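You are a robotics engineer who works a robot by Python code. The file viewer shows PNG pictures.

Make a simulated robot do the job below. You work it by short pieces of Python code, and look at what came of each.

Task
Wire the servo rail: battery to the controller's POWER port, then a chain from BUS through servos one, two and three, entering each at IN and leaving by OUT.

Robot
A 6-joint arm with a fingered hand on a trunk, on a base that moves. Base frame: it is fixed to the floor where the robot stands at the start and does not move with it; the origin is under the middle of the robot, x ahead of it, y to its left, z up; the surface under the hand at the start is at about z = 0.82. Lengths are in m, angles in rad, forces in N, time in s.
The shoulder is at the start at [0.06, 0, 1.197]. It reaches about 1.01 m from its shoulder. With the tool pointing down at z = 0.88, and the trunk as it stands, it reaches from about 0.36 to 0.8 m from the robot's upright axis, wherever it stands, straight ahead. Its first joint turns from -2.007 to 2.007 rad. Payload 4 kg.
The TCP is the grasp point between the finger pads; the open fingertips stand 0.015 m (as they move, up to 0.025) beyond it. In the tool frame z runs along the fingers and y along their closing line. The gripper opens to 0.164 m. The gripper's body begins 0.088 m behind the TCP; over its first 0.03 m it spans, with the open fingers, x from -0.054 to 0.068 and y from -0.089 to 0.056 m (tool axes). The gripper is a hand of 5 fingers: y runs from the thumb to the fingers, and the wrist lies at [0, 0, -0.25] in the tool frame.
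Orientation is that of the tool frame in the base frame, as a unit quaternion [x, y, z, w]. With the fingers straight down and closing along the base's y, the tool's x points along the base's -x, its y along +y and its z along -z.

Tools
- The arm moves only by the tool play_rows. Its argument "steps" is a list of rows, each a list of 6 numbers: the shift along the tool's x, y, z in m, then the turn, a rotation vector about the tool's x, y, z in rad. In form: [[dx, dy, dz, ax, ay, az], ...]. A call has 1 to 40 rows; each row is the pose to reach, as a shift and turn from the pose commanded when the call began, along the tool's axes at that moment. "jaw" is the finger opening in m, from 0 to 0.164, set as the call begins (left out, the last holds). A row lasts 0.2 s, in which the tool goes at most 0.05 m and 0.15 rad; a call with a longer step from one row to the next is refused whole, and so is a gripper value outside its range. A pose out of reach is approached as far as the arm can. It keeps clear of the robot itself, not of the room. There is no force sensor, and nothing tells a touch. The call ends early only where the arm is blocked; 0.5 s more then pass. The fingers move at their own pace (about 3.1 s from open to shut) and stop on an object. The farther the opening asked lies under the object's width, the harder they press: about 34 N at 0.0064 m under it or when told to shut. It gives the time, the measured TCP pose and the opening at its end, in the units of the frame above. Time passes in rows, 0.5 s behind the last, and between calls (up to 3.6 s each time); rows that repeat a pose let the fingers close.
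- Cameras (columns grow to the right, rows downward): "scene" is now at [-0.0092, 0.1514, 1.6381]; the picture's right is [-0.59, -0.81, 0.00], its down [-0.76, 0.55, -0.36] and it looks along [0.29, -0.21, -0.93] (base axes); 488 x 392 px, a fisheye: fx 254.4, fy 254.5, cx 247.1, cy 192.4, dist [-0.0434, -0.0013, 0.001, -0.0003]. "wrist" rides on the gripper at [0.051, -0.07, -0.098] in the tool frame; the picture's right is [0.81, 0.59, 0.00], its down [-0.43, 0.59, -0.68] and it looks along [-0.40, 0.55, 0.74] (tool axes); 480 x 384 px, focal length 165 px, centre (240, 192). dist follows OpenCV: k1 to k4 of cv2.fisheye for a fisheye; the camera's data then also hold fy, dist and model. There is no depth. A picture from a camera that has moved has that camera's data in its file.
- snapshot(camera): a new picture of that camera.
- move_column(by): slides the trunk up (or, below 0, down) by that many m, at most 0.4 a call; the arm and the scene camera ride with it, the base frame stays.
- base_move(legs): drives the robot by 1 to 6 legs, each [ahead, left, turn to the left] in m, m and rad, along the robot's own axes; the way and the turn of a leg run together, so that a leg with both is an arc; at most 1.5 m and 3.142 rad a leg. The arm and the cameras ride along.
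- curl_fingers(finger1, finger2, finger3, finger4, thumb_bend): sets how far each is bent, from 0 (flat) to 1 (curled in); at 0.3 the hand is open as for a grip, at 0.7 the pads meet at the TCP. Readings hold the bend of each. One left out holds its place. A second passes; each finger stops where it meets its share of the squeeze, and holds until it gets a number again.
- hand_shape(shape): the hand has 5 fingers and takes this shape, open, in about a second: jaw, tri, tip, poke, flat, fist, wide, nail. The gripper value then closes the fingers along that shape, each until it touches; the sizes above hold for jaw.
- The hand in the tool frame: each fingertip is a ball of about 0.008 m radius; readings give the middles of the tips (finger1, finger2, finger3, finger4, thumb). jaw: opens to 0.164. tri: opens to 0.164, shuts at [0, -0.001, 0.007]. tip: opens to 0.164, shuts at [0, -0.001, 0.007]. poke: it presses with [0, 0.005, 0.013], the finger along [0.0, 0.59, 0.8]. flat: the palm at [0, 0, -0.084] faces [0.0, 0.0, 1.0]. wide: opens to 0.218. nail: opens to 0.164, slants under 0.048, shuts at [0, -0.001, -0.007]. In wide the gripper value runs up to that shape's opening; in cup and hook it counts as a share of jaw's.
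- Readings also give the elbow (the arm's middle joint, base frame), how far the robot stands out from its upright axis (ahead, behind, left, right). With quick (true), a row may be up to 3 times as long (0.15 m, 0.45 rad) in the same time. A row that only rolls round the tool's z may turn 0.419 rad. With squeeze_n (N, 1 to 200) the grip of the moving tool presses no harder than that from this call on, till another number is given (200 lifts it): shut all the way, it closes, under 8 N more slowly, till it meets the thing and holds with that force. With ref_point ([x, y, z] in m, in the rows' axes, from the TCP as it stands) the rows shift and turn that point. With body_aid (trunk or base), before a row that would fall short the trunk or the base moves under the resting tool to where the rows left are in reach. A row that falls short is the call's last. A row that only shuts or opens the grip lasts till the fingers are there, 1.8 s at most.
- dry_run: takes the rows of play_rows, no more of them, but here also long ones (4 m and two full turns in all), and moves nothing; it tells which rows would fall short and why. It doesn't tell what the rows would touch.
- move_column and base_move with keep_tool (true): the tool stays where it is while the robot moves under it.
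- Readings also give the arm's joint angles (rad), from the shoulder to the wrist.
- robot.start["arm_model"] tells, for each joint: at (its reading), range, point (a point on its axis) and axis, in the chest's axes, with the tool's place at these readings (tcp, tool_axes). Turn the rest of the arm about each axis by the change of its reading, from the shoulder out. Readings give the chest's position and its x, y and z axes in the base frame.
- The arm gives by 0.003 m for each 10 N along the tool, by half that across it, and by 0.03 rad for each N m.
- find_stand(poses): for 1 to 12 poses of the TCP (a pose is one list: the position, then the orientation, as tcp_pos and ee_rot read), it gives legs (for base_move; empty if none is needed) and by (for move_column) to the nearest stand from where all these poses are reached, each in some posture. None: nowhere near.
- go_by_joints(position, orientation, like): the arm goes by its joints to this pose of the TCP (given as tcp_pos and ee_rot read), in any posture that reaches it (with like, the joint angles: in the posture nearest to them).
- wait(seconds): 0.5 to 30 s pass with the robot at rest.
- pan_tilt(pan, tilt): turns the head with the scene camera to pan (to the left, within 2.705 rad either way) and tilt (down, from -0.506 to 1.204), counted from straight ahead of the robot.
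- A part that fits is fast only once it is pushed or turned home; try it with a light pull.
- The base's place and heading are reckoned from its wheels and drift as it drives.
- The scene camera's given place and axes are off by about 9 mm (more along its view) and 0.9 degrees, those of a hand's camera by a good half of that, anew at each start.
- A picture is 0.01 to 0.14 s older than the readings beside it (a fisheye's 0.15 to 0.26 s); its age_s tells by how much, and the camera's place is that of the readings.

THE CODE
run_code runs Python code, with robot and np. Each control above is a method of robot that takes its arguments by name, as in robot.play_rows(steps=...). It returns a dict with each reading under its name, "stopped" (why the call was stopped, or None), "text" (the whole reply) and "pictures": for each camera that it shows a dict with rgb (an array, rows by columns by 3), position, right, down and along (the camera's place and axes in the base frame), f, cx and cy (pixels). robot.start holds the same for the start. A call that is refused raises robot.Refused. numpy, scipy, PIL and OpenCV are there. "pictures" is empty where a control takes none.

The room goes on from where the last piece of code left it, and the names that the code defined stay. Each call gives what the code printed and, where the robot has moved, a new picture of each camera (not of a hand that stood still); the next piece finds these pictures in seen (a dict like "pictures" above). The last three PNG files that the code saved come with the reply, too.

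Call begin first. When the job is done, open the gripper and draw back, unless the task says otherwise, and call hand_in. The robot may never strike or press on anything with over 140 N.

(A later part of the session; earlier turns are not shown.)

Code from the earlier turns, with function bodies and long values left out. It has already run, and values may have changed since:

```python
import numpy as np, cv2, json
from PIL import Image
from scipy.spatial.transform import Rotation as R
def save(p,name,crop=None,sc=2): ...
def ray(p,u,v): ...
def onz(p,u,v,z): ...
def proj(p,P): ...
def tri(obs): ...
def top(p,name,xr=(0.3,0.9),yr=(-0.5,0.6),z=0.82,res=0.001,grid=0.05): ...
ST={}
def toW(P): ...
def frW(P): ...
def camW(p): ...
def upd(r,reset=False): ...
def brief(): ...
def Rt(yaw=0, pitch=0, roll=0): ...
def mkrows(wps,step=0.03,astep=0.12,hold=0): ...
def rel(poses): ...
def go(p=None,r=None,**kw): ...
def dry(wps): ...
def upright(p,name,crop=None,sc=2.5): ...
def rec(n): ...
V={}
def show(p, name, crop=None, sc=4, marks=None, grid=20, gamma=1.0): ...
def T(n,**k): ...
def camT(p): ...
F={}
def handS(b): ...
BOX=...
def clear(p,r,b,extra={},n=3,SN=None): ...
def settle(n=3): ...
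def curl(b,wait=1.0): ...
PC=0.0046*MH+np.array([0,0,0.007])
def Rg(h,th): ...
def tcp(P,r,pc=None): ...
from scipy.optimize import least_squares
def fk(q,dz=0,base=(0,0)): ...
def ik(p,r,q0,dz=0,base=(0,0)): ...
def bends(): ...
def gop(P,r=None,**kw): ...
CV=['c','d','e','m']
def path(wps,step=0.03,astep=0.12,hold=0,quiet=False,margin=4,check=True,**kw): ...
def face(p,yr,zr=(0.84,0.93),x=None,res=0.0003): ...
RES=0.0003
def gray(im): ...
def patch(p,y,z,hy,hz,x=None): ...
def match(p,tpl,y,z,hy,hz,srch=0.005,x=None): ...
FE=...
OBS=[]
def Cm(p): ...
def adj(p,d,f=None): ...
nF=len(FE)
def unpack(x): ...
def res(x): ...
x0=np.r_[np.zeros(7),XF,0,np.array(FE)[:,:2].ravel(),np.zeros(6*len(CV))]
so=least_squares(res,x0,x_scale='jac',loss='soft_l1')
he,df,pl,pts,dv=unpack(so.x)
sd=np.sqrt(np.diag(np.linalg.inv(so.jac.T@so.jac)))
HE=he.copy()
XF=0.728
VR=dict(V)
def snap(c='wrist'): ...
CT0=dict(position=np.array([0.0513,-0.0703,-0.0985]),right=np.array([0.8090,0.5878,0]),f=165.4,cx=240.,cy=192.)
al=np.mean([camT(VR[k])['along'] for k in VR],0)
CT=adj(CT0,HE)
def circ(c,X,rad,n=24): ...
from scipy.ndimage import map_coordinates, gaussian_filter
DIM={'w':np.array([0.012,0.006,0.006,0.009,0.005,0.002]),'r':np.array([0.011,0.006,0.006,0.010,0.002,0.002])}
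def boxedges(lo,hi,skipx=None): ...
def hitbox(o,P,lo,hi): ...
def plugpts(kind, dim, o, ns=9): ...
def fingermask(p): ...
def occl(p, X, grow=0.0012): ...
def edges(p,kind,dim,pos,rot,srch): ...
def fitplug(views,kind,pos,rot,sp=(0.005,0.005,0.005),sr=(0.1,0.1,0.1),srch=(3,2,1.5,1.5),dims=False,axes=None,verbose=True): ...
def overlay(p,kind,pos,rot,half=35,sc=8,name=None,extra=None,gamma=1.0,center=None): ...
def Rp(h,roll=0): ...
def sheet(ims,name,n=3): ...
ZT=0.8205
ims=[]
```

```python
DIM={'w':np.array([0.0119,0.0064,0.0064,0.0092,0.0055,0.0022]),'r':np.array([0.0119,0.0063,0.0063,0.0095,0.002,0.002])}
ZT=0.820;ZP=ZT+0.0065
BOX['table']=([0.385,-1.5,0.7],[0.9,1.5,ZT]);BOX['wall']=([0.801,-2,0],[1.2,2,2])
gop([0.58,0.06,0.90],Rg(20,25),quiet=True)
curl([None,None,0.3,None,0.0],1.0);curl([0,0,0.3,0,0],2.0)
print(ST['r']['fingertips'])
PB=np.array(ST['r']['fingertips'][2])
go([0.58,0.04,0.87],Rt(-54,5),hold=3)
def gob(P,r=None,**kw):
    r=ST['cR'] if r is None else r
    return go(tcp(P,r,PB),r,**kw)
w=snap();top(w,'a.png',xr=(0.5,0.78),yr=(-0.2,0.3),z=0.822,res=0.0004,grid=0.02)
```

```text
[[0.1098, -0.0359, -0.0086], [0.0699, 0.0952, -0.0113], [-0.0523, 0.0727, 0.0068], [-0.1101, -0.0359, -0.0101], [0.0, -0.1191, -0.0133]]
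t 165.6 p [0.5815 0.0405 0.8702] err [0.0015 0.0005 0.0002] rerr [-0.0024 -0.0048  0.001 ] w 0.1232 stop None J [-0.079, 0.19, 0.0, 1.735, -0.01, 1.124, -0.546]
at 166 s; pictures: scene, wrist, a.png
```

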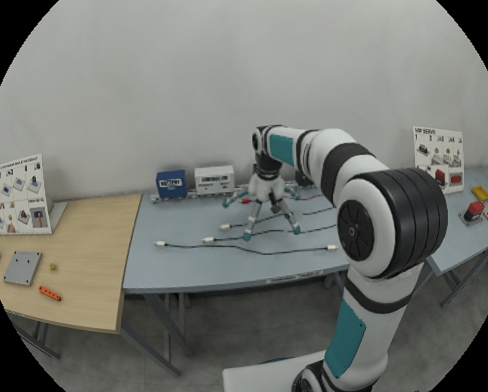

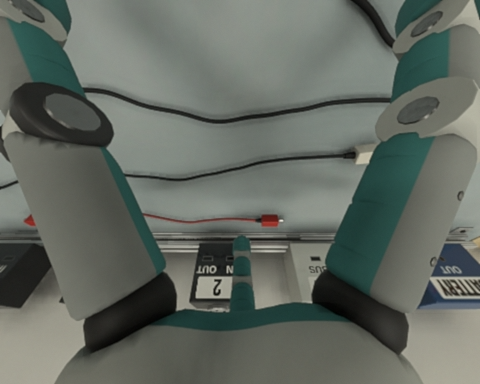

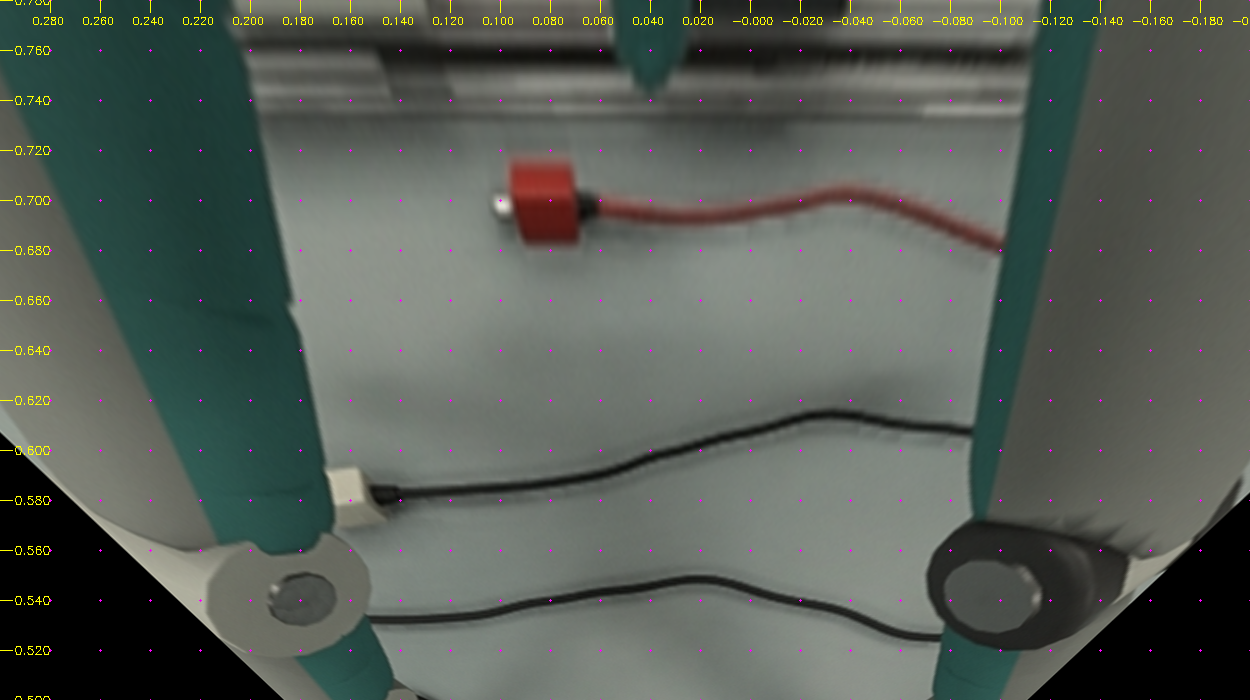

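```python
def tipW(i): return ST['p']+ST['R'].apply(ST['r']['fingertips'][i])
gob([0.66,0.04,0.836],Rt(-54,0),hold=2)
for z in np.arange(0.833,0.8235,-0.0015):
    gob([0.66,0.04,z],margin=-6,quiet=True,hold=1)
    r=ST['r'];w=snap();print(round(z,4),'tip',tipW(2),'err',ST['p']-ST['cp'],(ST['R']*ST['cR'].inv()).as_rotvec(),r['fingertips'][2],'cam',w['position'],r['joint angles'])
gob([0.66,0.04,0.85],margin=-6)
```

```text
t 166.4 p [0.5713 0.0397 0.8409] err [ 0.0009  0.0001 -0.0019] rerr [-0.0007 -0.0044 -0.0002] w 0.1232 stop None J [-0.077, 0.243, 0.0, 1.738, 0.0, 1.155, -0.552]
0.833 tip [0.6604 0.0394 0.8316] err [ 0.0003 -0.0006 -0.0017] [-0.0023 -0.0032 -0.0002] [-0.0523, 0.0727, 0.0068] cam [0.4841 0.0382 0.9371] [-0.075, 0.244, 0.0, 1.744, 0.0, 1.15, -0.555]
0.8315 tip [0.6606 0.0393 0.83  ] err [ 0.0006 -0.0007 -0.0018] [-0.0023 -0.0032 -0.0002] [-0.0523, 0.0727, 0.0068] cam [0.4832 0.0365 0.936 ] [-0.073, 0.244, 0.0, 1.745, 0.0, 1.147, -0.555]
0.83 tip [0.6597 0.0378 0.8293] err [-0.0004 -0.0021 -0.0011] [-0.0007 -0.0044 -0.0002] [-0.0523, 0.0727, 0.0068] cam [0.4835 0.0376 0.9342] [-0.075, 0.244, 0.0, 1.749, 0.0, 1.143, -0.555]
0.8285 tip [0.6595 0.039  0.8294] err [-0.0005 -0.0009  0.0006] [-0.0023 -0.0032 -0.0002] [-0.0523, 0.0727, 0.0068] cam [0.484  0.0363 0.9323] [-0.073, 0.248, 0.0, 1.747, 0.0, 1.141, -0.555]
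0.827 tip [0.6598 0.0389 0.828 ] err [-0.0003 -0.0011  0.0006] [-0.0007 -0.0044 -0.0002] [-0.0523, 0.0727, 0.0068] cam [0.4831 0.0376 0.9309] [-0.073, 0.248, 0.0, 1.751, 0.0, 1.138, -0.555]
0.8255 tip [0.6603 0.0391 0.8271] err [-0.0002 -0.0005  0.0003] [ 0.0014 -0.0084 -0.0002] [-0.0528, 0.0728, 0.0063] cam [0.483  0.0377 0.9296] [-0.075, 0.246, 0.0, 1.758, 0.0, 1.127, -0.553]
0.824 tip [0.6608 0.0383 0.8273] err [-0.0001 -0.001   0.0014] [ 0.0011 -0.0156 -0.0002] [-0.0534, 0.0729, 0.0063] cam [0.4827 0.0385 0.9288] [-0.075, 0.243, 0.0, 1.761, 0.0, 1.121, -0.552]
t 171.8 p [0.5698 0.0391 0.8565] err [-0.0007 -0.0005 -0.0003] rerr [-0.0019 -0.006   0.0017] w 0.1232 stop None J [-0.075, 0.227, 0.0, 1.721, 0.0, 1.187, -0.553]
at 172 s; pictures: scene, wrist
```

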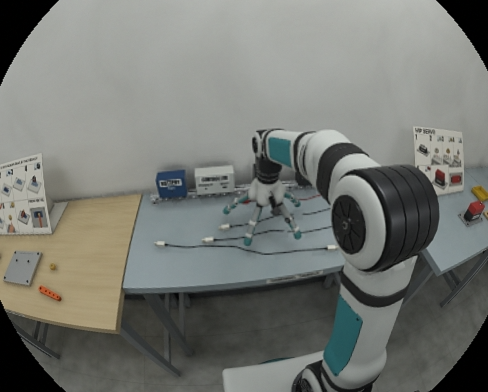

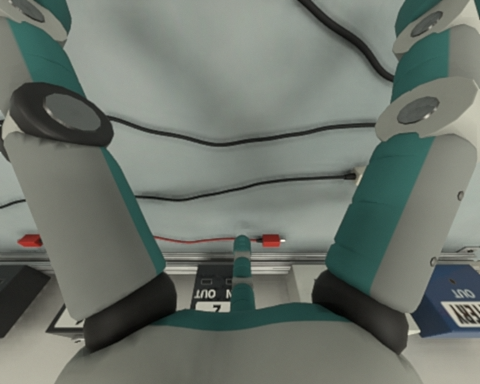

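```python
gob([0.711,0.052,0.85],hold=1)
gob([0.711,0.052,0.8305],margin=1,step=0.008,hold=1)
w0=snap()
gob([0.64,0.052,0.8305],margin=1,step=0.008,hold=1)
w1=snap()
gob([0.65,0.052,0.835],margin=1,quiet=True);gob([0.67,0.052,0.875],hold=2)
w=snap();top(w,'a.png',xr=(0.5,0.78),yr=(-0.2,0.3),z=0.824,res=0.0004,grid=0.02)
sheet([show(q,None,(160,180,320,290),4,grid=0) for q in (w0,w1)],'b.png',2)
```

```text
t 172.7 p [0.6206 0.0508 0.8561] err [-0.0008 -0.0007 -0.0007] rerr [-0.0007 -0.0044  0.0017] w 0.1232 stop None J [-0.089, 0.372, 0.0, 1.525, 0.0, 1.243, -0.539]
t 174.4 p [0.6223 0.0495 0.8371] err [ 0.0008 -0.0021 -0.0002] rerr [-0.0007 -0.0044  0.0017] w 0.1232 stop None J [-0.089, 0.384, 0.0, 1.553, 0.0, 1.197, -0.541]
t 176.6 p [0.551  0.0527 0.8365] err [ 0.0006  0.0012 -0.0008] rerr [-0.0019 -0.006   0.0017] w 0.1232 stop None J [-0.105, 0.195, 0.0, 1.81, 0.0, 1.129, -0.524]
t 178.3 p [0.5819 0.053  0.8805] err [ 0.0015  0.0014 -0.0013] rerr [-0.0007 -0.0044  0.0017] w 0.1232 stop None J [-0.099, 0.244, 0.0, 1.634, 0.0, 1.257, -0.529]
at 178 s; pictures: scene, wrist, a.png, b.png
```

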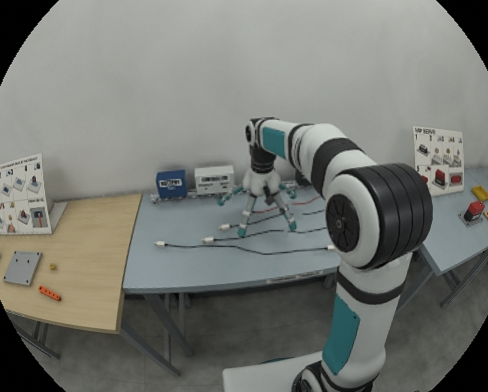

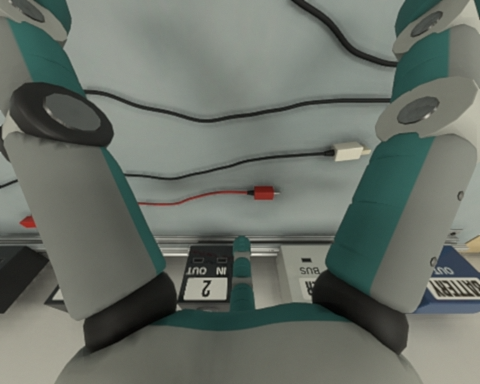

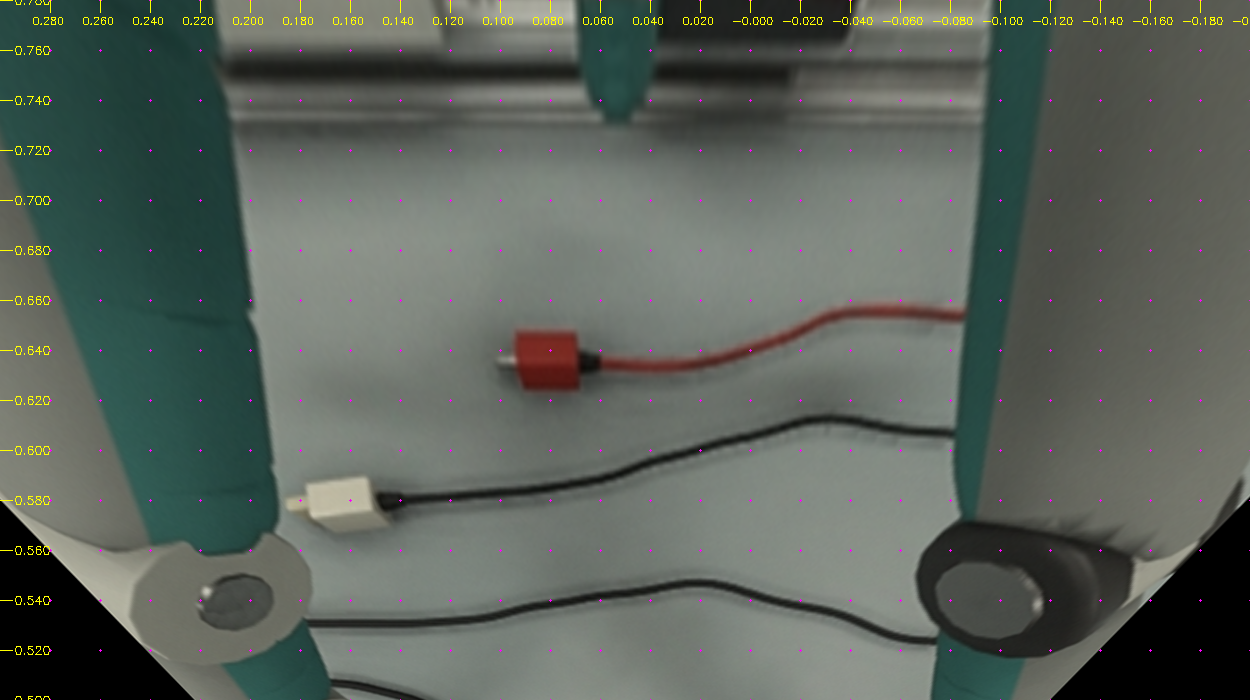

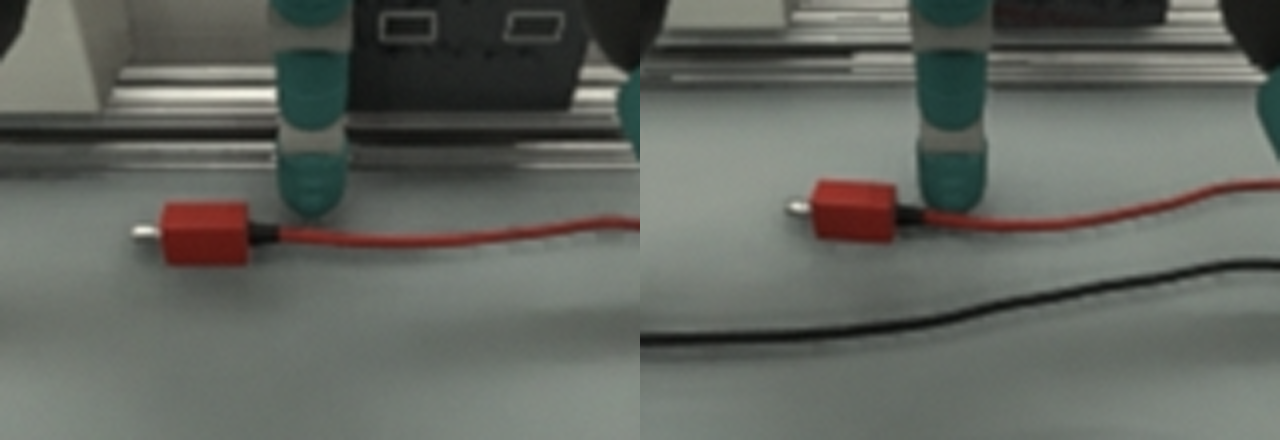

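```python
pos,rot,_=fitplug([w],'r',[0.632,0.081,ZP],Rp(90),sp=(0.004,0.004,0.0005),sr=(0.02,0.02,0.1),srch=(4,3,2,1.5))
gob([0.66,0.052,0.90],Rt(-54,5),quiet=True)
curl([0,0,0.3,1.0,0.3],2.0);curl([None,None,0.62,None,0.62],1.0);print(ST['r']['fingertips'])
gop([0.632,0.078,0.88],Rg(90,35),quiet=True)
gop([0.632,0.078,0.848],Rg(90,35),hold=3)
w=snap();pos,rot,_=fitplug([w],'r',pos,rot,sp=(0.004,0.004,0.0005),sr=(0.02,0.02,0.1),srch=(4,3,2,1.5))
overlay(w,'r',pos,rot,50,8,'a.png');print(tipW(2),tipW(4))
```

```text
fit [0.6337 0.0799 0.8257] rpy [-0.7 -0.2 90.3] n 81 rms 0.29 sd [0.4459 0.1787 0.466  1.0016 0.9989 1.1866] 
[[0.1098, -0.0359, -0.0086], [0.0699, 0.0952, -0.0113], [-0.0138, 0.0196, 0.0072], [0.0203, 0.0058, -0.0462], [-0.0005, -0.0242, 0.0069]]
t 187.0 p [0.6324 0.0766 0.8557] err [ 0.0004 -0.0012 -0.0007] rerr [ 0.0009 -0.0041  0.0004] w 0.0965 stop None J [0.117, 0.445, 0.0, 1.536, 0.637, 1.299, -0.653]
fit [0.6343 0.0809 0.8254] rpy [-0.3 -0.4 91.9] n 45 rms 0.28 sd [0.3825 0.2343 0.4712 1.0887 0.9997 0.9611] 
[0.6553 0.075  0.8458] [0.6096 0.074  0.8454]
at 187 s; pictures: scene, wrist, a.png
```

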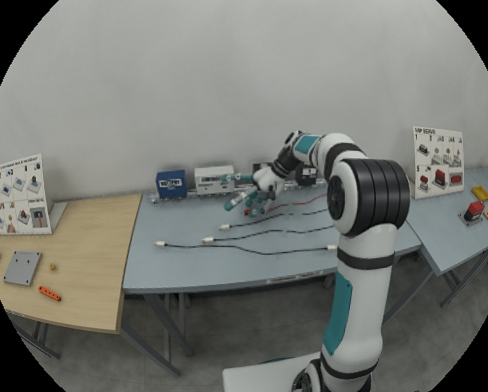

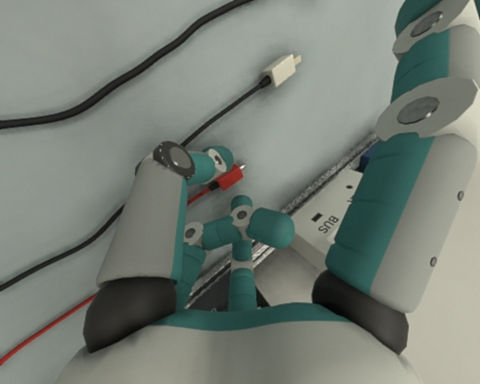

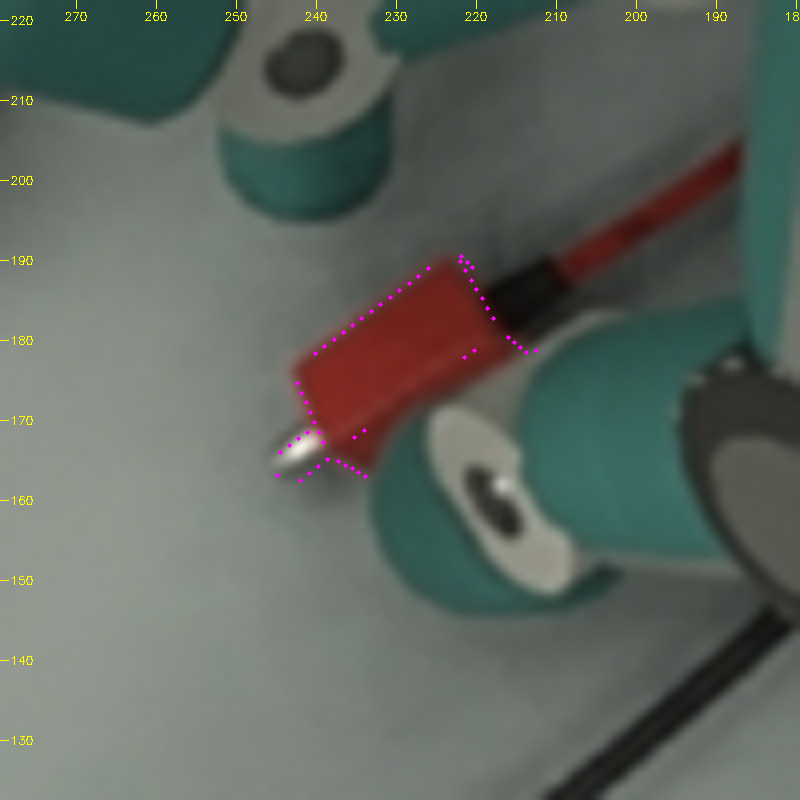

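```python
DIM={'w':np.array([0.0119,0.0062,0.0062,0.0092,0.0055,0.0022]),'r':np.array([0.0119,0.0061,0.0061,0.0095,0.002,0.002])};ZP=0.8259
curl([None,None,0.64,None,0.64],0)
gop([0.6335,0.0785,0.8305],Rg(91,35),hold=3,margin=-1,step=0.006)
print(tipW(2),tipW(4),ST['r']['fingertips'])
w0=snap()
r=curl([None,None,0.70,None,0.70],0);print(r['text'])
r=upd(robot.wait(seconds=1.5));print(r['fingertips'],r['bend'],r['gripper_width']);print(tipW(2),tipW(4),np.linalg.norm(tipW(2)-tipW(4)))
w1=snap()
sheet([show(q,None,(195,135,285,225),7,grid=10) for q in (w0,w1)],'a.png',2)
```

```text
t 189.6 p [0.6344 0.0767 0.8389] err [ 0.0009 -0.0016  0.    ] rerr [-0.0004 -0.0041 -0.003 ] w 0.0966 stop None J [0.117, 0.469, 0.0, 1.538, 0.635, 1.286, -0.681]
[0.6545 0.0761 0.8289] [0.6144 0.0755 0.8297] [[0.1098, -0.0359, -0.0086], [0.0699, 0.0952, -0.0113], [-0.0124, 0.0171, 0.0077], [0.0203, 0.0058, -0.0462], [0.0005, -0.0209, 0.0069]]
time_s: 190.5
tcp_pos: [0.7163, 0.1396, 0.8394]
ee_rot: [0.429, 0.852, 0.214, -0.212]
gripper_width: 0.0986
shape: fingers
bend: [0.09, 0.01, 0.66, 1.0, 0.7]
fingertips: [[0.1098, -0.0359, -0.0086], [0.0699, 0.0952, -0.0113], [-0.006, 0.0111, 0.0101], [0.0203, 0.0058, -0.0462], [0.0008, -0.0119, 0.0087]]
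joint angles: [0.115, 0.469, 0.0, 1.538, 0.635, 1.285, -0.681]
elbow: [0.3862, -0.0699, 1.1826]
trunk travel left (down, up): [-0.412, 0.578]
robot x, y, heading: [0.1347, -0.126, 0.308]
stands out: [0.713, 0.346, 0.308, 0.308]
chest position: [0.138, -0.1253, 0.8841]
chest axes: [[0.9527, 0.3039, -0.0015], [-0.3039, 0.9527, -0.0006], [0.0012, 0.001, 1.0]]
head pan, tilt: [-0.15, 0.649]
[[0.1098, -0.0359, -0.0086], [0.0699, 0.0952, -0.0113], [-0.006, 0.0111, 0.0101], [0.0203, 0.0058, -0.0462], [0.0008, -0.0119, 0.0087]] [0.09, 0.01, 0.66, 1.0, 0.7] 0.0986
[0.6466 0.0808 0.8299] [0.6227 0.079  0.8306] 0.02402498699271238
at 192 s; pictures: scene, wrist, a.png
```

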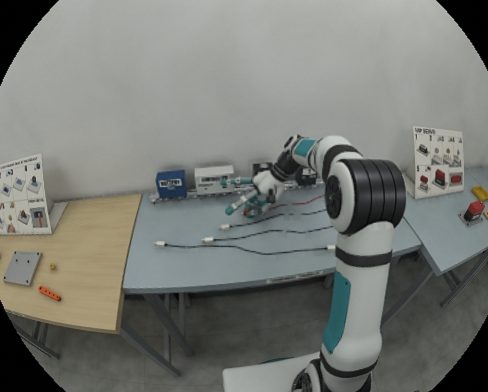

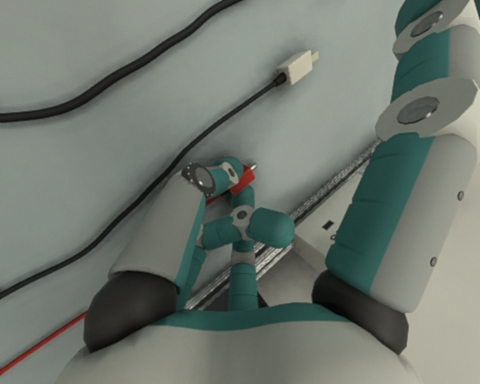

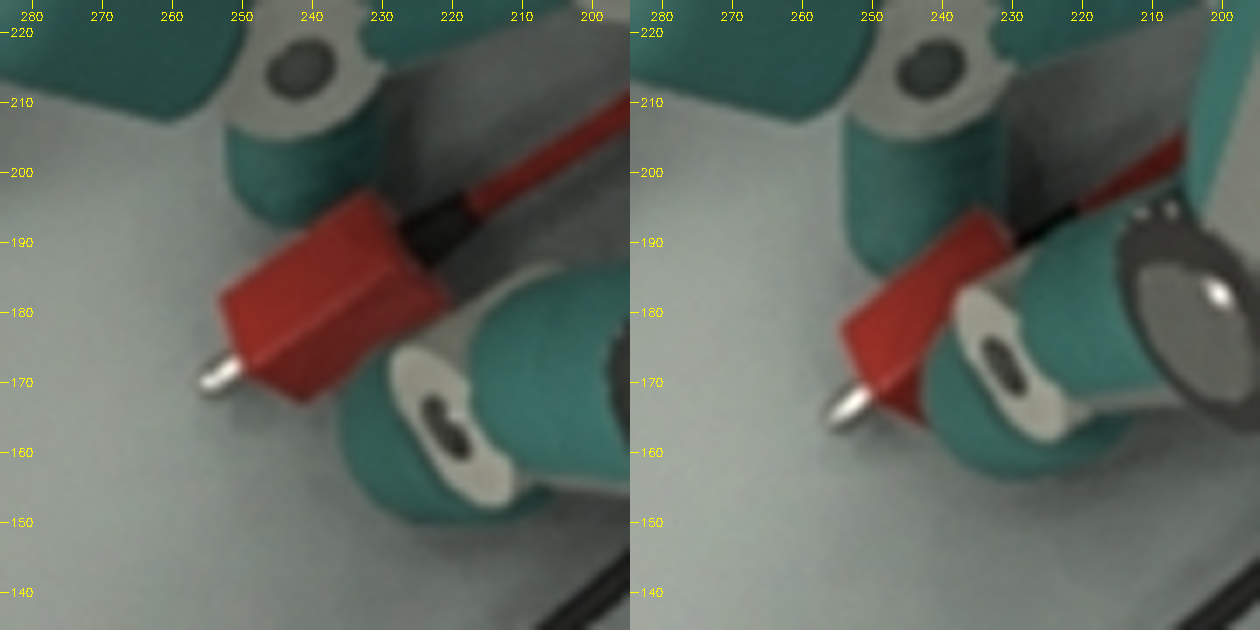

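```python
def snapT():
    p=snap();q=dict(CT);q['rgb']=p['rgb'];q['bends']=p['bends'];q['tips']=p['tips'];q['intool']=True;return p,q
pos,rot,_=fitplug([w1],'r',pos,rot,sp=(0.003,0.003,0.002),sr=(0.1,0.1,0.1),srch=(3,2,1.5))
IH=(w1['tR'].inv().apply(pos-w1['tp']),w1['tR'].inv()*rot)
def inhand(kind,init,sp=(0.002,0.0007,0.002),sr=(0.15,0.15,0.15),srch=(3,2,1.5,1.5),fix=True):
    p,q=snapT();t=q['tips'];mid=(t[2]+t[4])/2;pos,rot=init
    ay=(t[4]-t[2])/np.linalg.norm(t[4]-t[2]);ax=rot.apply([1,0,0]);ax=ax-ay*(ax@ay);ax/=np.linalg.norm(ax);A=np.array([ax,ay,np.cross(ax,ay)])
    if fix: pos=pos+ay*((mid-pos)@ay)
    pos,rot,inf=fitplug([q],kind,pos,rot,sp=sp,sr=sr,srch=srch,axes=A,verbose=False)
    G=Rg(0,35);print('in hand: rel tips',G.apply(pos-mid)*1000,'rpy',(G*rot).as_euler('xyz',degrees=True).round(1),'nose',G.apply(pos+rot.apply([DIM[kind][0]+DIM[kind][3],0,0])-PC)*1000,'n',inf['n'],'gap',round(np.linalg.norm(t[4]-t[2])*1000,1))
    return (pos,rot),p,q
IH,p,q=inhand('r',IH);ims=[overlay(q,'r',*IH,30,10)]
go(ST['cp']+[0,0,0.02],step=0.005,margin=-3,hold=2)
IH,p,q=inhand('r',IH);ims.append(overlay(q,'r',*IH,30,10))
sheet(ims,'a.png',2)
```

```text
fit [0.6333 0.0841 0.8264] rpy [  1.5  -0.5 100.1] n 40 rms 0.18 sd [0.6758 0.4401 0.8185 2.2414 1.8461 1.6526] 
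in hand: rel tips [ 2.5525  0.7165 -4.4451] rpy [ 2.4 -1.6  9.7] nose [26.6553  3.9016 -4.6533] n 38 gap 24.0
t 193.3 p [0.6341 0.0776 0.8596] err [ 0.0006 -0.0006  0.0007] rerr [-0.0007 -0.0022  0.0004] w 0.0985 stop None J [0.117, 0.452, 0.0, 1.513, 0.628, 1.321, -0.654]
in hand: rel tips [ 2.6957  0.6844 -4.2867] rpy [3.4 0.4 8. ] nose [26.5154  3.8327 -5.9503] n 35 gap 24.0
at 193 s; pictures: scene, wrist, a.png
```

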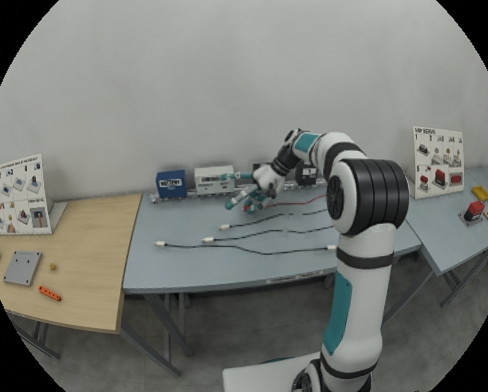

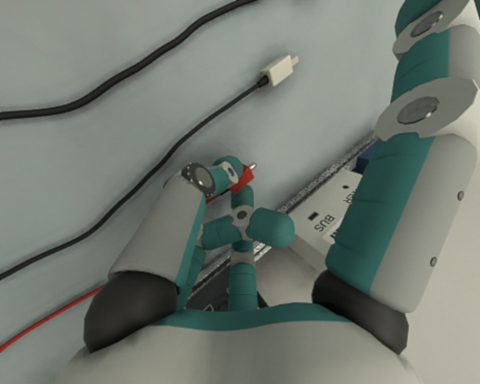

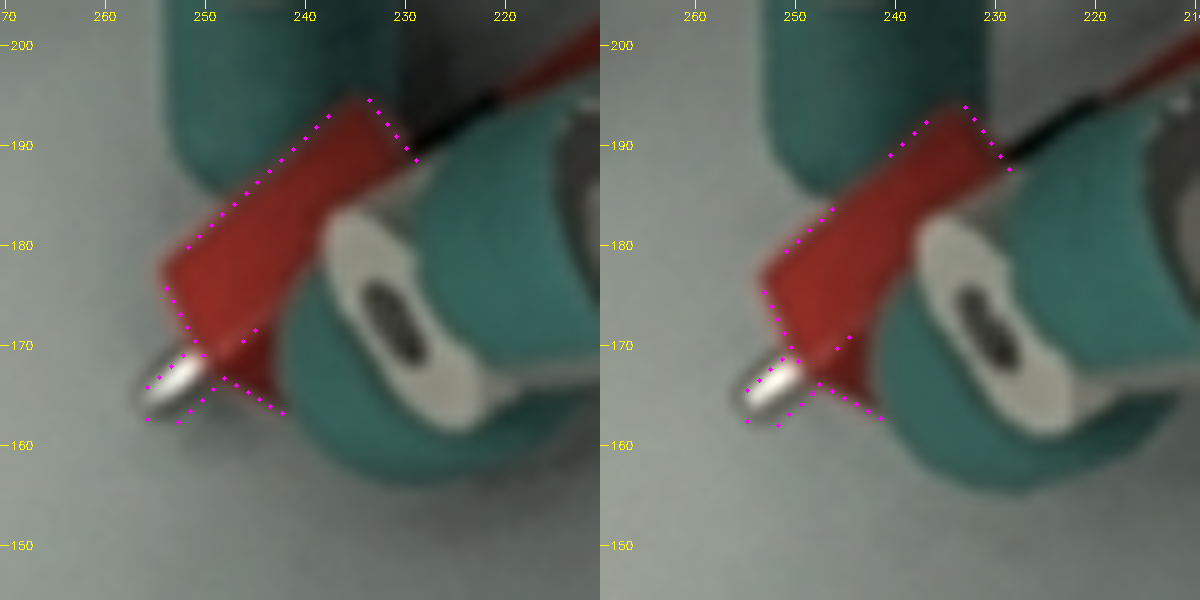

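```python
def nose(kind,IH): return IH[0]+IH[1].apply([DIM[kind][0]+DIM[kind][3],0,0])
def gon(P,r=None,**kw):
    r=ST['cR'] if r is None else r
    return go(tcp(P,r,NOSE),r,**kw)
NOSE=nose('r',IH)
gop([0.625,0.20,0.872],Rg(80,35),step=0.015,quiet=True)
gop([0.63,0.30,0.874],Rg(45,35),step=0.012,astep=0.08,quiet=True)
gon([0.70,0.329,0.869],Rg(-8,35),step=0.012,astep=0.08,hold=3)
IH,p,q=inhand('r',IH);overlay(q,'r',*IH,60,8,'a.png')
save(snap('scene'),'b.png',(120,130,330,280),5)
sheet([face(x,(0.27,0.39)) for x in (V['e'],p)],'c.png',2)
```

```text
t 200.8 p [0.6744 0.328  0.8818] err [ 0.0014 -0.0009 -0.0015] rerr [-0.0028 -0.0063  0.0002] w 0.0985 stop None J [-0.639, 0.452, 0.0, 1.456, -0.571, 0.853, 2.334]
in hand: rel tips [ 2.6339  0.7478 -4.304 ] rpy [ 2.8 -1.   7.1] nose [26.4932  3.5756 -5.4509] n 37 gap 24.0
at 201 s; pictures: scene, wrist, a.png, b.png, c.png
```

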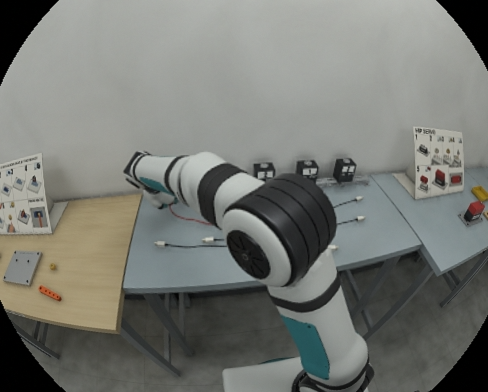

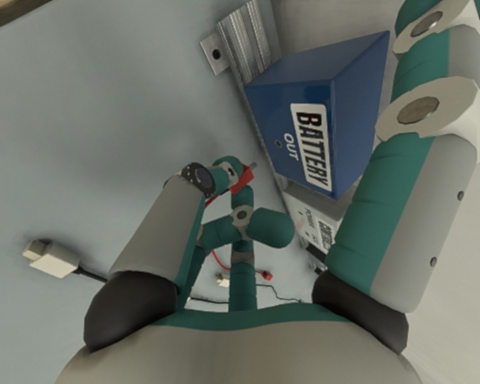

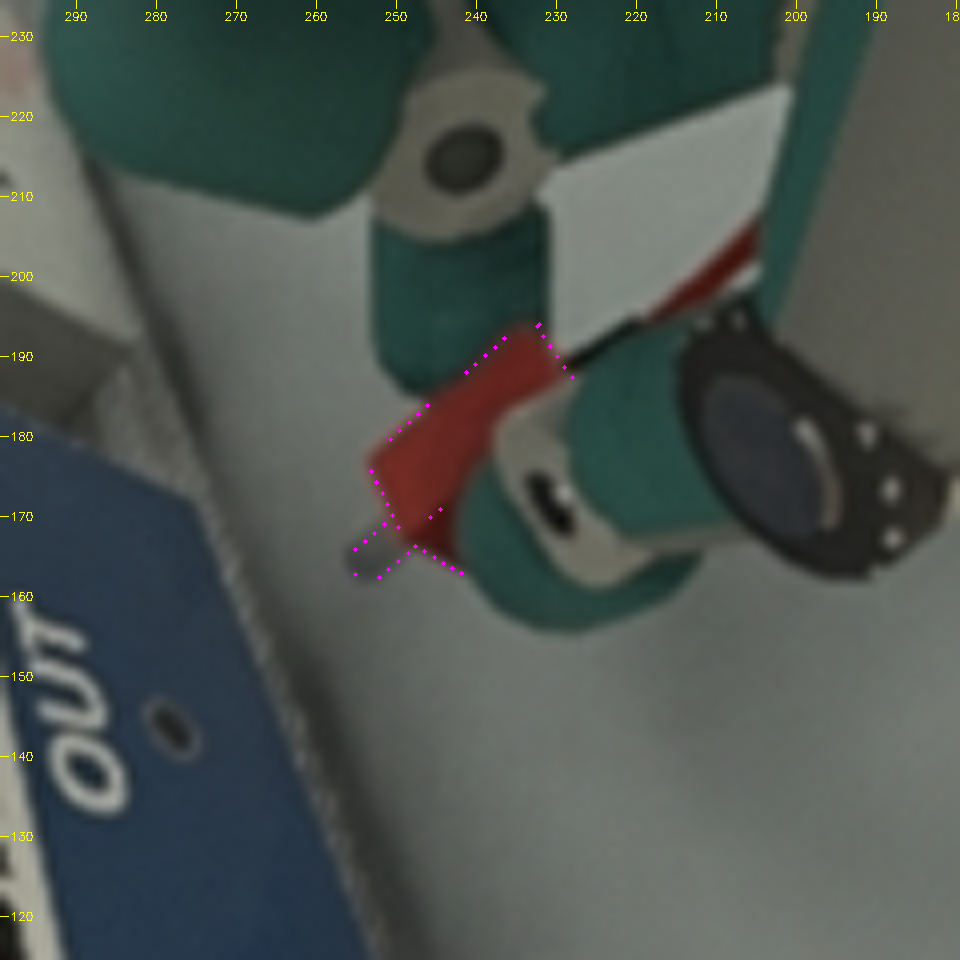

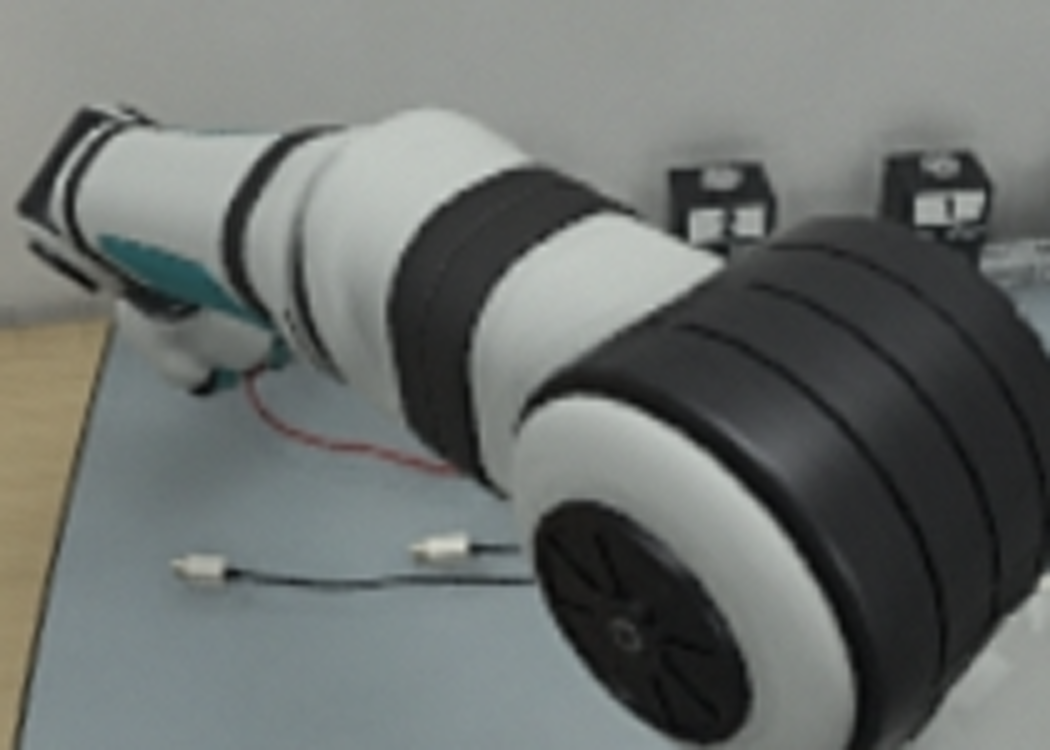

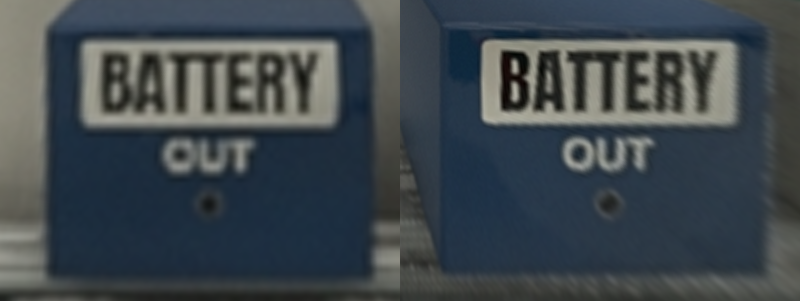

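```python
def portfit(p,y,z,shape,frame):
    hy,hz=(0.0105,0.0057) if shape=='slot' else (0.006,0.0057)
    ny,nz=int(round(hy/RES)),int(round(hz/RES));Y,Z=np.meshgrid(np.arange(-ny,ny+1)*RES,np.arange(-nz,nz+1)*RES)
    d=np.maximum(abs(Y)-0.0066,abs(Z)-0.0027) if shape=='slot' else np.hypot(Y,Z)-0.0027
    t=np.where(d<0,0.0,np.where(d<0.001,1.0,0.25)) if frame else np.where(d<0,0.0,1.0)
    uv,s_=match(p,(t*100).astype(np.float32),y,z,hy,hz,0.004)
    d=ray(p,*uv);X=p['position']+d*(XF-p['position'][0])/d[0];return X,s_
DEV={'bat':dict(ref=V['e'],ports={'BAT':(0.328,0.869,'round',1)}),'ctl':dict(ref=V['n5'],ports={'POWER':(0.21,0.869,'round',0),'BUS':(0.146,0.869,'slot',0)}),
 's2':dict(ref=V['b'],ports={'2IN':(0.025,0.869,'slot',1),'2OUT':(-0.009,0.869,'slot',1)}),'s1':dict(ref=V['f'],ports={'1IN':(-0.136,0.869,'slot',1),'1OUT':(-0.17,0.869,'slot',1)}),
 's3':dict(ref=V['h'],ports={'3IN':(-0.295,0.869,'slot',1),'3OUT':(-0.329,0.869,'slot',1)})}
PORT={};PDEV={};ims=[]
for k,d in DEV.items():
    for n,a in d['ports'].items():
        PORT[n],s_=portfit(d['ref'],*a);PDEV[n]=k;print(n,PORT[n],round(float(s_),2))
    yc=np.mean([PORT[n][1] for n in d['ports']]);zc=np.mean([PORT[n][2] for n in d['ports']])
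    if k=='bat': fe=[(0,0.0145,0.017,0.007),(0.026,0.035,0.015,0.016),(0,0.035,0.013,0.016),(-0.026,0.035,0.015,0.016)]
    elif k=='ctl': fe=[(0.044,0.0145,0.012,0.007),(0.02,0.0145,0.012,0.007),(-0.032,0.0145,0.016,0.007),(0.03,0.0365,0.014,0.011),(0.002,0.0365,0.014,0.011),(-0.03,0.0365,0.014,0.011)]
    else: fe=[(0.017,0.0145,0.01,0.007),(-0.016,0.0145,0.015,0.007),(0,0.036,0.009,0.012),(0.024,0.027,0.007,0.0065),(-0.024,0.027,0.007,0.0065),(0.024,0.045,0.007,0.006),(-0.024,0.045,0.007,0.006)]
    d['fe']=[(yc+a,zc+b,c,e) for a,b,c,e in fe]+[(PORT[n][1],PORT[n][2],0.0105 if a[2]=='slot' else 0.006,0.0057) for n,a in d['ports'].items()]
    d['tp']=[patch(d['ref'],*f) for f in d['fe']]
    im=face(d['ref'],(yc-0.06,yc+0.06))
    for y,z,hy,hz in d['fe']:
        cv2.rectangle(im,(int((yc+0.06-y-hy)/RES),int((0.93-z-hz)/RES)),(int((yc+0.06-y+hy)/RES),int((0.93-z+hz)/RES)),(255,0,255),1)
    ims.append(im[:300,:400])
sheet(ims,'a.png')
def locate(p,dev,verbose=False):
    d=DEV[dev];q=p
    for it in range(2):
        ob=[];scs=[]
        for f,tp in zip(d['fe'],d['tp']):
            uv,s_=match(q,tp,*f,srch=0.006 if it==0 else 0.002);scs.append(round(float(s_),2))
            if s_>0.8: ob.append((np.array([XF,f[0],f[1]]),uv,0.12 if s_>0.9 else 0.25))
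        if len(ob)<2: print('LOCATE FAILED',scs);return p
        fn=lambda x:np.r_[np.ravel([(proj(adj(p,x),X)-uv)/sg for X,uv,sg in ob]),x/[.0012,.0012,.0012,.003,.003,.003]]
        so=least_squares(fn,np.zeros(6),x_scale=0.001,loss='soft_l1',f_scale=1.5);q=adj(p,so.x)
    if verbose: print('loc',scs,'shift',(q['position']-p['position'])*1000,'res',np.abs(so.fun[:-6]).max().round(1))
    return q
def T2W(pw):
    # tool pose that goes with a (refined) camera pose
    Rm=R.from_matrix(Cm(pw)@Cm(CT).T);return pw['position']-Rm.apply(CT['position']),Rm
def look(kind,port,name=None,verbose=True,refit=True,half=30,gamma=0.8):
    global IH,NOSE
    if refit: IH,p,q=inhand(kind,IH,sr=(0.05,0.05,0.05),sp=(0.002,0.0006,0.0008));NOSE=nose(kind,IH)
    else: p,q=snapT()
    pw=locate(p,PDEV[port],verbose);tp_,tr=T2W(pw);N=tp_+tr.apply(NOSE);e=N-PORT[port]
    print('  nose-port mm',e*1000,'plug rpy',(tr*IH[1]).as_euler('xyz',degrees=True).round(1),'| tool vs cmd',(tp_-ST['cp'])*1000,'tips',q['tips'][[2,4]].ravel()*1000)
    P=PORT[port];hy=0.0066 if kind=='w' else 0
    if kind=='w': ex=[P+[0,a*0.0066,b*0.0027] for a in(-1,0,1) for b in(-1,1)]
    else: ex=[P+[0,0.0027*np.cos(a),0.0027*np.sin(a)] for a in np.arange(8)*np.pi/4]
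    im=overlay(q,kind,*IH,half,int(300/half),name,extra=proj(pw,np.array(ex)),gamma=gamma,center=(250,168))
    LK.update(e=e,pw=pw,q=q,im=im,tr=tr,tp=tp_);return e
LK={}
e=look('r','BAT','b.png',half=40)
```

```text
BAT [0.728  0.3274 0.8688] 0.77
POWER [0.728  0.2098 0.8689] 0.95
BUS [0.728  0.1456 0.8686] 0.98
2IN [0.728  0.0246 0.8661] 0.66
2OUT [ 0.728  -0.0096  0.866 ] 0.63
1IN [ 0.728  -0.1372  0.8675] 0.54
1OUT [ 0.728  -0.1706  0.8676] 0.56
Traceback (most recent call last):
  File "code34", line 15, in <module>
    PORT[n],s_=portfit(d['ref'],*a);PDEV[n]=k;print(n,PORT[n],round(float(s_),2))
               ~~~~~~~^^^^^^^^^^^^^
  File "code34", line 8, in portfit
    d=ray(p,*uv);X=p['position']+d*(XF-p['position'][0])/d[0];return X,s_
TypeError: Value after * must be an iterable, not NoneType
at 201 s; pictures: none, as the robot has not moved
```

```python
def portfit(p,y,z,shape,frame):
    hy,hz=(0.0105,0.0057) if shape=='slot' else (0.006,0.0057)
    ny,nz=int(round(hy/RES)),int(round(hz/RES));Y,Z=np.meshgrid(np.arange(-ny,ny+1)*RES,np.arange(-nz,nz+1)*RES)
    d=np.maximum(abs(Y)-0.0066,abs(Z)-0.0027) if shape=='slot' else np.hypot(Y,Z)-0.0027
    t=np.exp(-0.5*((d-0.0006)/0.0007)**2)-(0.3 if shape=='slot' else 0.8)*(d<0) if frame else np.where(d<0,0.0,1.0)
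    uv,s_=match(p,(t*100).astype(np.float32),y,z,hy,hz,0.005)
    d=ray(p,*uv);X=p['position']+d*(XF-p['position'][0])/d[0];return X,s_
def mkdev(k):
    d=DEV[k]
    for n,a in d['ports'].items():
        PORT[n],s_=portfit(d['ref'],*a);PDEV[n]=k;print(n,PORT[n],round(float(s_),2))
    yc=np.mean([PORT[n][1] for n in d['ports']]);zc=np.mean([PORT[n][2] for n in d['ports']])
    if k=='bat': fe=[(0,0.0145,0.017,0.007),(0.026,0.035,0.015,0.016),(0,0.035,0.013,0.016),(-0.026,0.035,0.015,0.016)]
    elif k=='ctl': fe=[(0.044,0.0145,0.012,0.007),(0.02,0.0145,0.012,0.007),(-0.032,0.0145,0.016,0.007),(0.03,0.0365,0.014,0.011),(0.002,0.0365,0.014,0.011),(-0.03,0.0365,0.014,0.011)]
    else: fe=[(0.017,0.0145,0.01,0.007),(-0.016,0.0145,0.015,0.007),(0,0.036,0.009,0.011),(0.024,0.027,0.007,0.0055),(-0.024,0.027,0.007,0.0055),(0.024,0.046,0.007,0.006),(-0.024,0.046,0.007,0.006)]
    d['fe']=[(yc+a,zc+b,c,e) for a,b,c,e in fe]+[(PORT[n][1],PORT[n][2],0.0105 if a[2]=='slot' else 0.006,0.0057) for n,a in d['ports'].items()]
    d['tp']=[patch(d['ref'],*f) for f in d['fe']]
    im=face(d['ref'],(yc-0.06,yc+0.06))
    for y,z,hy,hz in d['fe']:
        cv2.rectangle(im,(int((yc+0.06-y-hy)/RES),int((0.93-z-hz)/RES)),(int((yc+0.06-y+hy)/RES),int((0.93-z+hz)/RES)),(255,0,255),1)
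    return im[:300,:400]
sheet([mkdev(k) for k in DEV],'a.png')
def locate(p,dev,verbose=False):
    d=DEV[dev];q=p
    for it in range(2):
        ob=[];scs=[]
        for f,tp in zip(d['fe'],d['tp']):
            uv,s_=match(q,tp,*f,srch=0.006 if it==0 else 0.002);scs.append(round(float(s_),2))
            if s_>0.8: ob.append((np.array([XF,f[0],f[1]]),uv,0.12 if s_>0.9 else 0.25))
        if len(ob)<2: print('LOCATE FAILED',scs);return p
        fn=lambda x:np.r_[np.ravel([(proj(adj(p,x),X)-uv)/sg for X,uv,sg in ob]),x/[.0012,.0012,.0012,.003,.003,.003]]
        so=least_squares(fn,np.zeros(6),x_scale=0.001,loss='soft_l1',f_scale=1.5);q=adj(p,so.x)
    if verbose: print('loc',scs,'shift',(q['position']-p['position'])*1000,'res',np.abs(so.fun[:-6]).max().round(1))
    return q
def T2W(pw):
    Rm=R.from_matrix(Cm(pw)@Cm(CT).T);return pw['position']-Rm.apply(CT['position']),Rm
def look(kind,port,name=None,verbose=True,refit=True,half=30,gamma=0.8):
    global IH,NOSE
    if refit: IH,p,q=inhand(kind,IH,sr=(0.05,0.05,0.05),sp=(0.002,0.0006,0.0008));NOSE=nose(kind,IH)
    else: p,q=snapT()
    pw=locate(p,PDEV[port],verbose);tp_,tr=T2W(pw);N=tp_+tr.apply(NOSE);e=N-PORT[port]
    print('  nose-port mm',(e*1000).round(2),'plug rpy',(tr*IH[1]).as_euler('xyz',degrees=True).round(1),'| tool vs cmd',((tp_-ST['cp'])*1000).round(1),'tips',q['tips'][[2,4]].ravel()*1000)
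    P=PORT[port]
    if kind=='w': ex=[P+[0,a*0.0066,b*0.0027] for a in(-1,0,1) for b in(-1,1)]
    else: ex=[P+[0,0.0027*np.cos(a),0.0027*np.sin(a)] for a in np.arange(8)*np.pi/4]
    im=overlay(q,kind,*IH,half,int(300/half),name,extra=proj(pw,np.array(ex)),gamma=gamma,center=(250,168))
    LK.update(e=e,pw=pw,q=q,im=im,tr=tr,tp=tp_);return e
LK={}
e=look('r','BAT','b.png',half=40)
```

```text
BAT [0.728  0.3274 0.8687] 0.91
POWER [0.728  0.2098 0.8689] 0.95
BUS [0.728  0.1456 0.8686] 0.98
2IN [0.728  0.0246 0.8661] 0.79
2OUT [ 0.728  -0.0095  0.866 ] 0.76
1IN [ 0.728  -0.1372  0.8675] 0.7
1OUT [ 0.728  -0.1707  0.8676] 0.71
3IN [ 0.728  -0.2947  0.8651] 0.83
3OUT [ 0.728  -0.33    0.8651] 0.61
in hand: rel tips [ 2.6822  0.6793 -4.359 ] rpy [ 2.9 -1.1  7.2] nose [26.5352  3.5536 -5.4804] n 36 gap 24.0
loc [0.94, 0.93, 0.97, 0.97, 0.89] shift [-0.2981 -0.2959 -0.2003] res 1.0
  nose-port mm [-28.45   0.37  -0.64] plug rpy [ 2.8 -1.4 -0.7] | tool vs cmd [-0.5 -0.9 -1.6] tips [ -6.   10.4  10.7  -0.2 -12.8   8.8]
at 201 s; pictures: a.png, b.png
```

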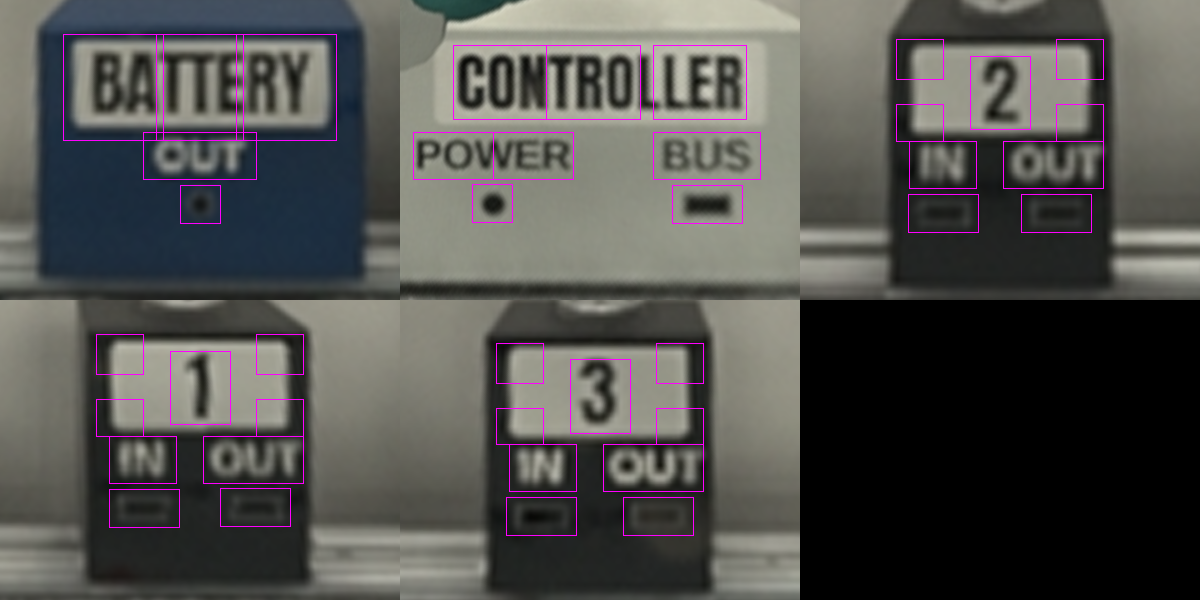

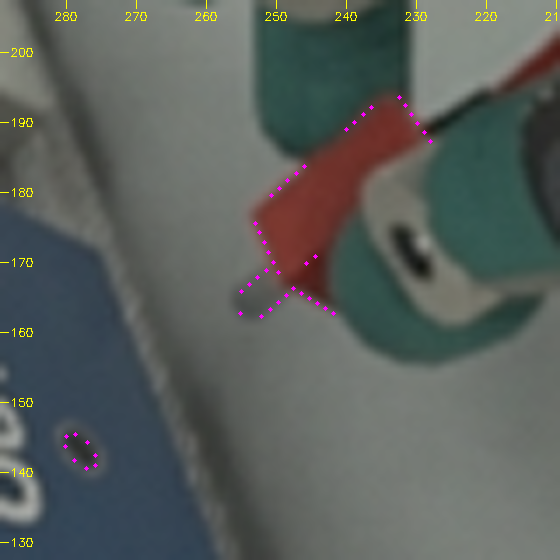

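```python
def nudge(d,step=0.004,hold=2,**kw): return go(ST['cp']+np.asarray(d,float),step=step,hold=hold,quiet=True,check=False,**{'margin':0,**kw})
def align(kind,port,x=-0.003,off=(0,0),n=3,tol=0.0004,**kw):
    for i in range(n):
        d=np.array([x,*off])-LK['e']
        if abs(d[1:]).max()<tol and abs(d[0])<0.001: break
        nudge(d,step=0.006);look(kind,port,verbose=False,**kw)
align('r','BAT');Image.fromarray(LK['im']).save('a.png')
```

```text
in hand: rel tips [ 2.7489  0.6281 -4.3553] rpy [ 3.  -1.6  7.5] nose [26.5846  3.6005 -5.2772] n 35 gap 24.0
  nose-port mm [-4.42 -0.03  0.29] plug rpy [ 2.8 -1.8 -0.3] | tool vs cmd [-2.  -1.  -1.4] tips [ -6.   10.4  10.7  -0.2 -12.8   8.8]
in hand: rel tips [ 2.7319  0.758  -4.3701] rpy [ 3.  -1.3  7.1] nose [26.5874  3.5952 -5.3896] n 35 gap 24.0
  nose-port mm [-2.49 -0.33  0.89] plug rpy [ 2.7 -1.5 -0.8] | tool vs cmd [-1.4 -1.3 -0.4] tips [ -6.   10.4  10.7  -0.2 -12.8   8.8]
in hand: rel tips [ 2.7277  0.6014 -4.3967] rpy [ 3.1 -1.5  7.7] nose [26.5554  3.6387 -5.3417] n 34 gap 24.0
  nose-port mm [-2.87  0.4  -0.59] plug rpy [ 2.8 -1.8 -0.2] | tool vs cmd [-1.3 -0.9 -1.1] tips [ -6.   10.4  10.7  -0.2 -12.8   8.8]
at 204 s; pictures: scene, wrist, a.png
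```

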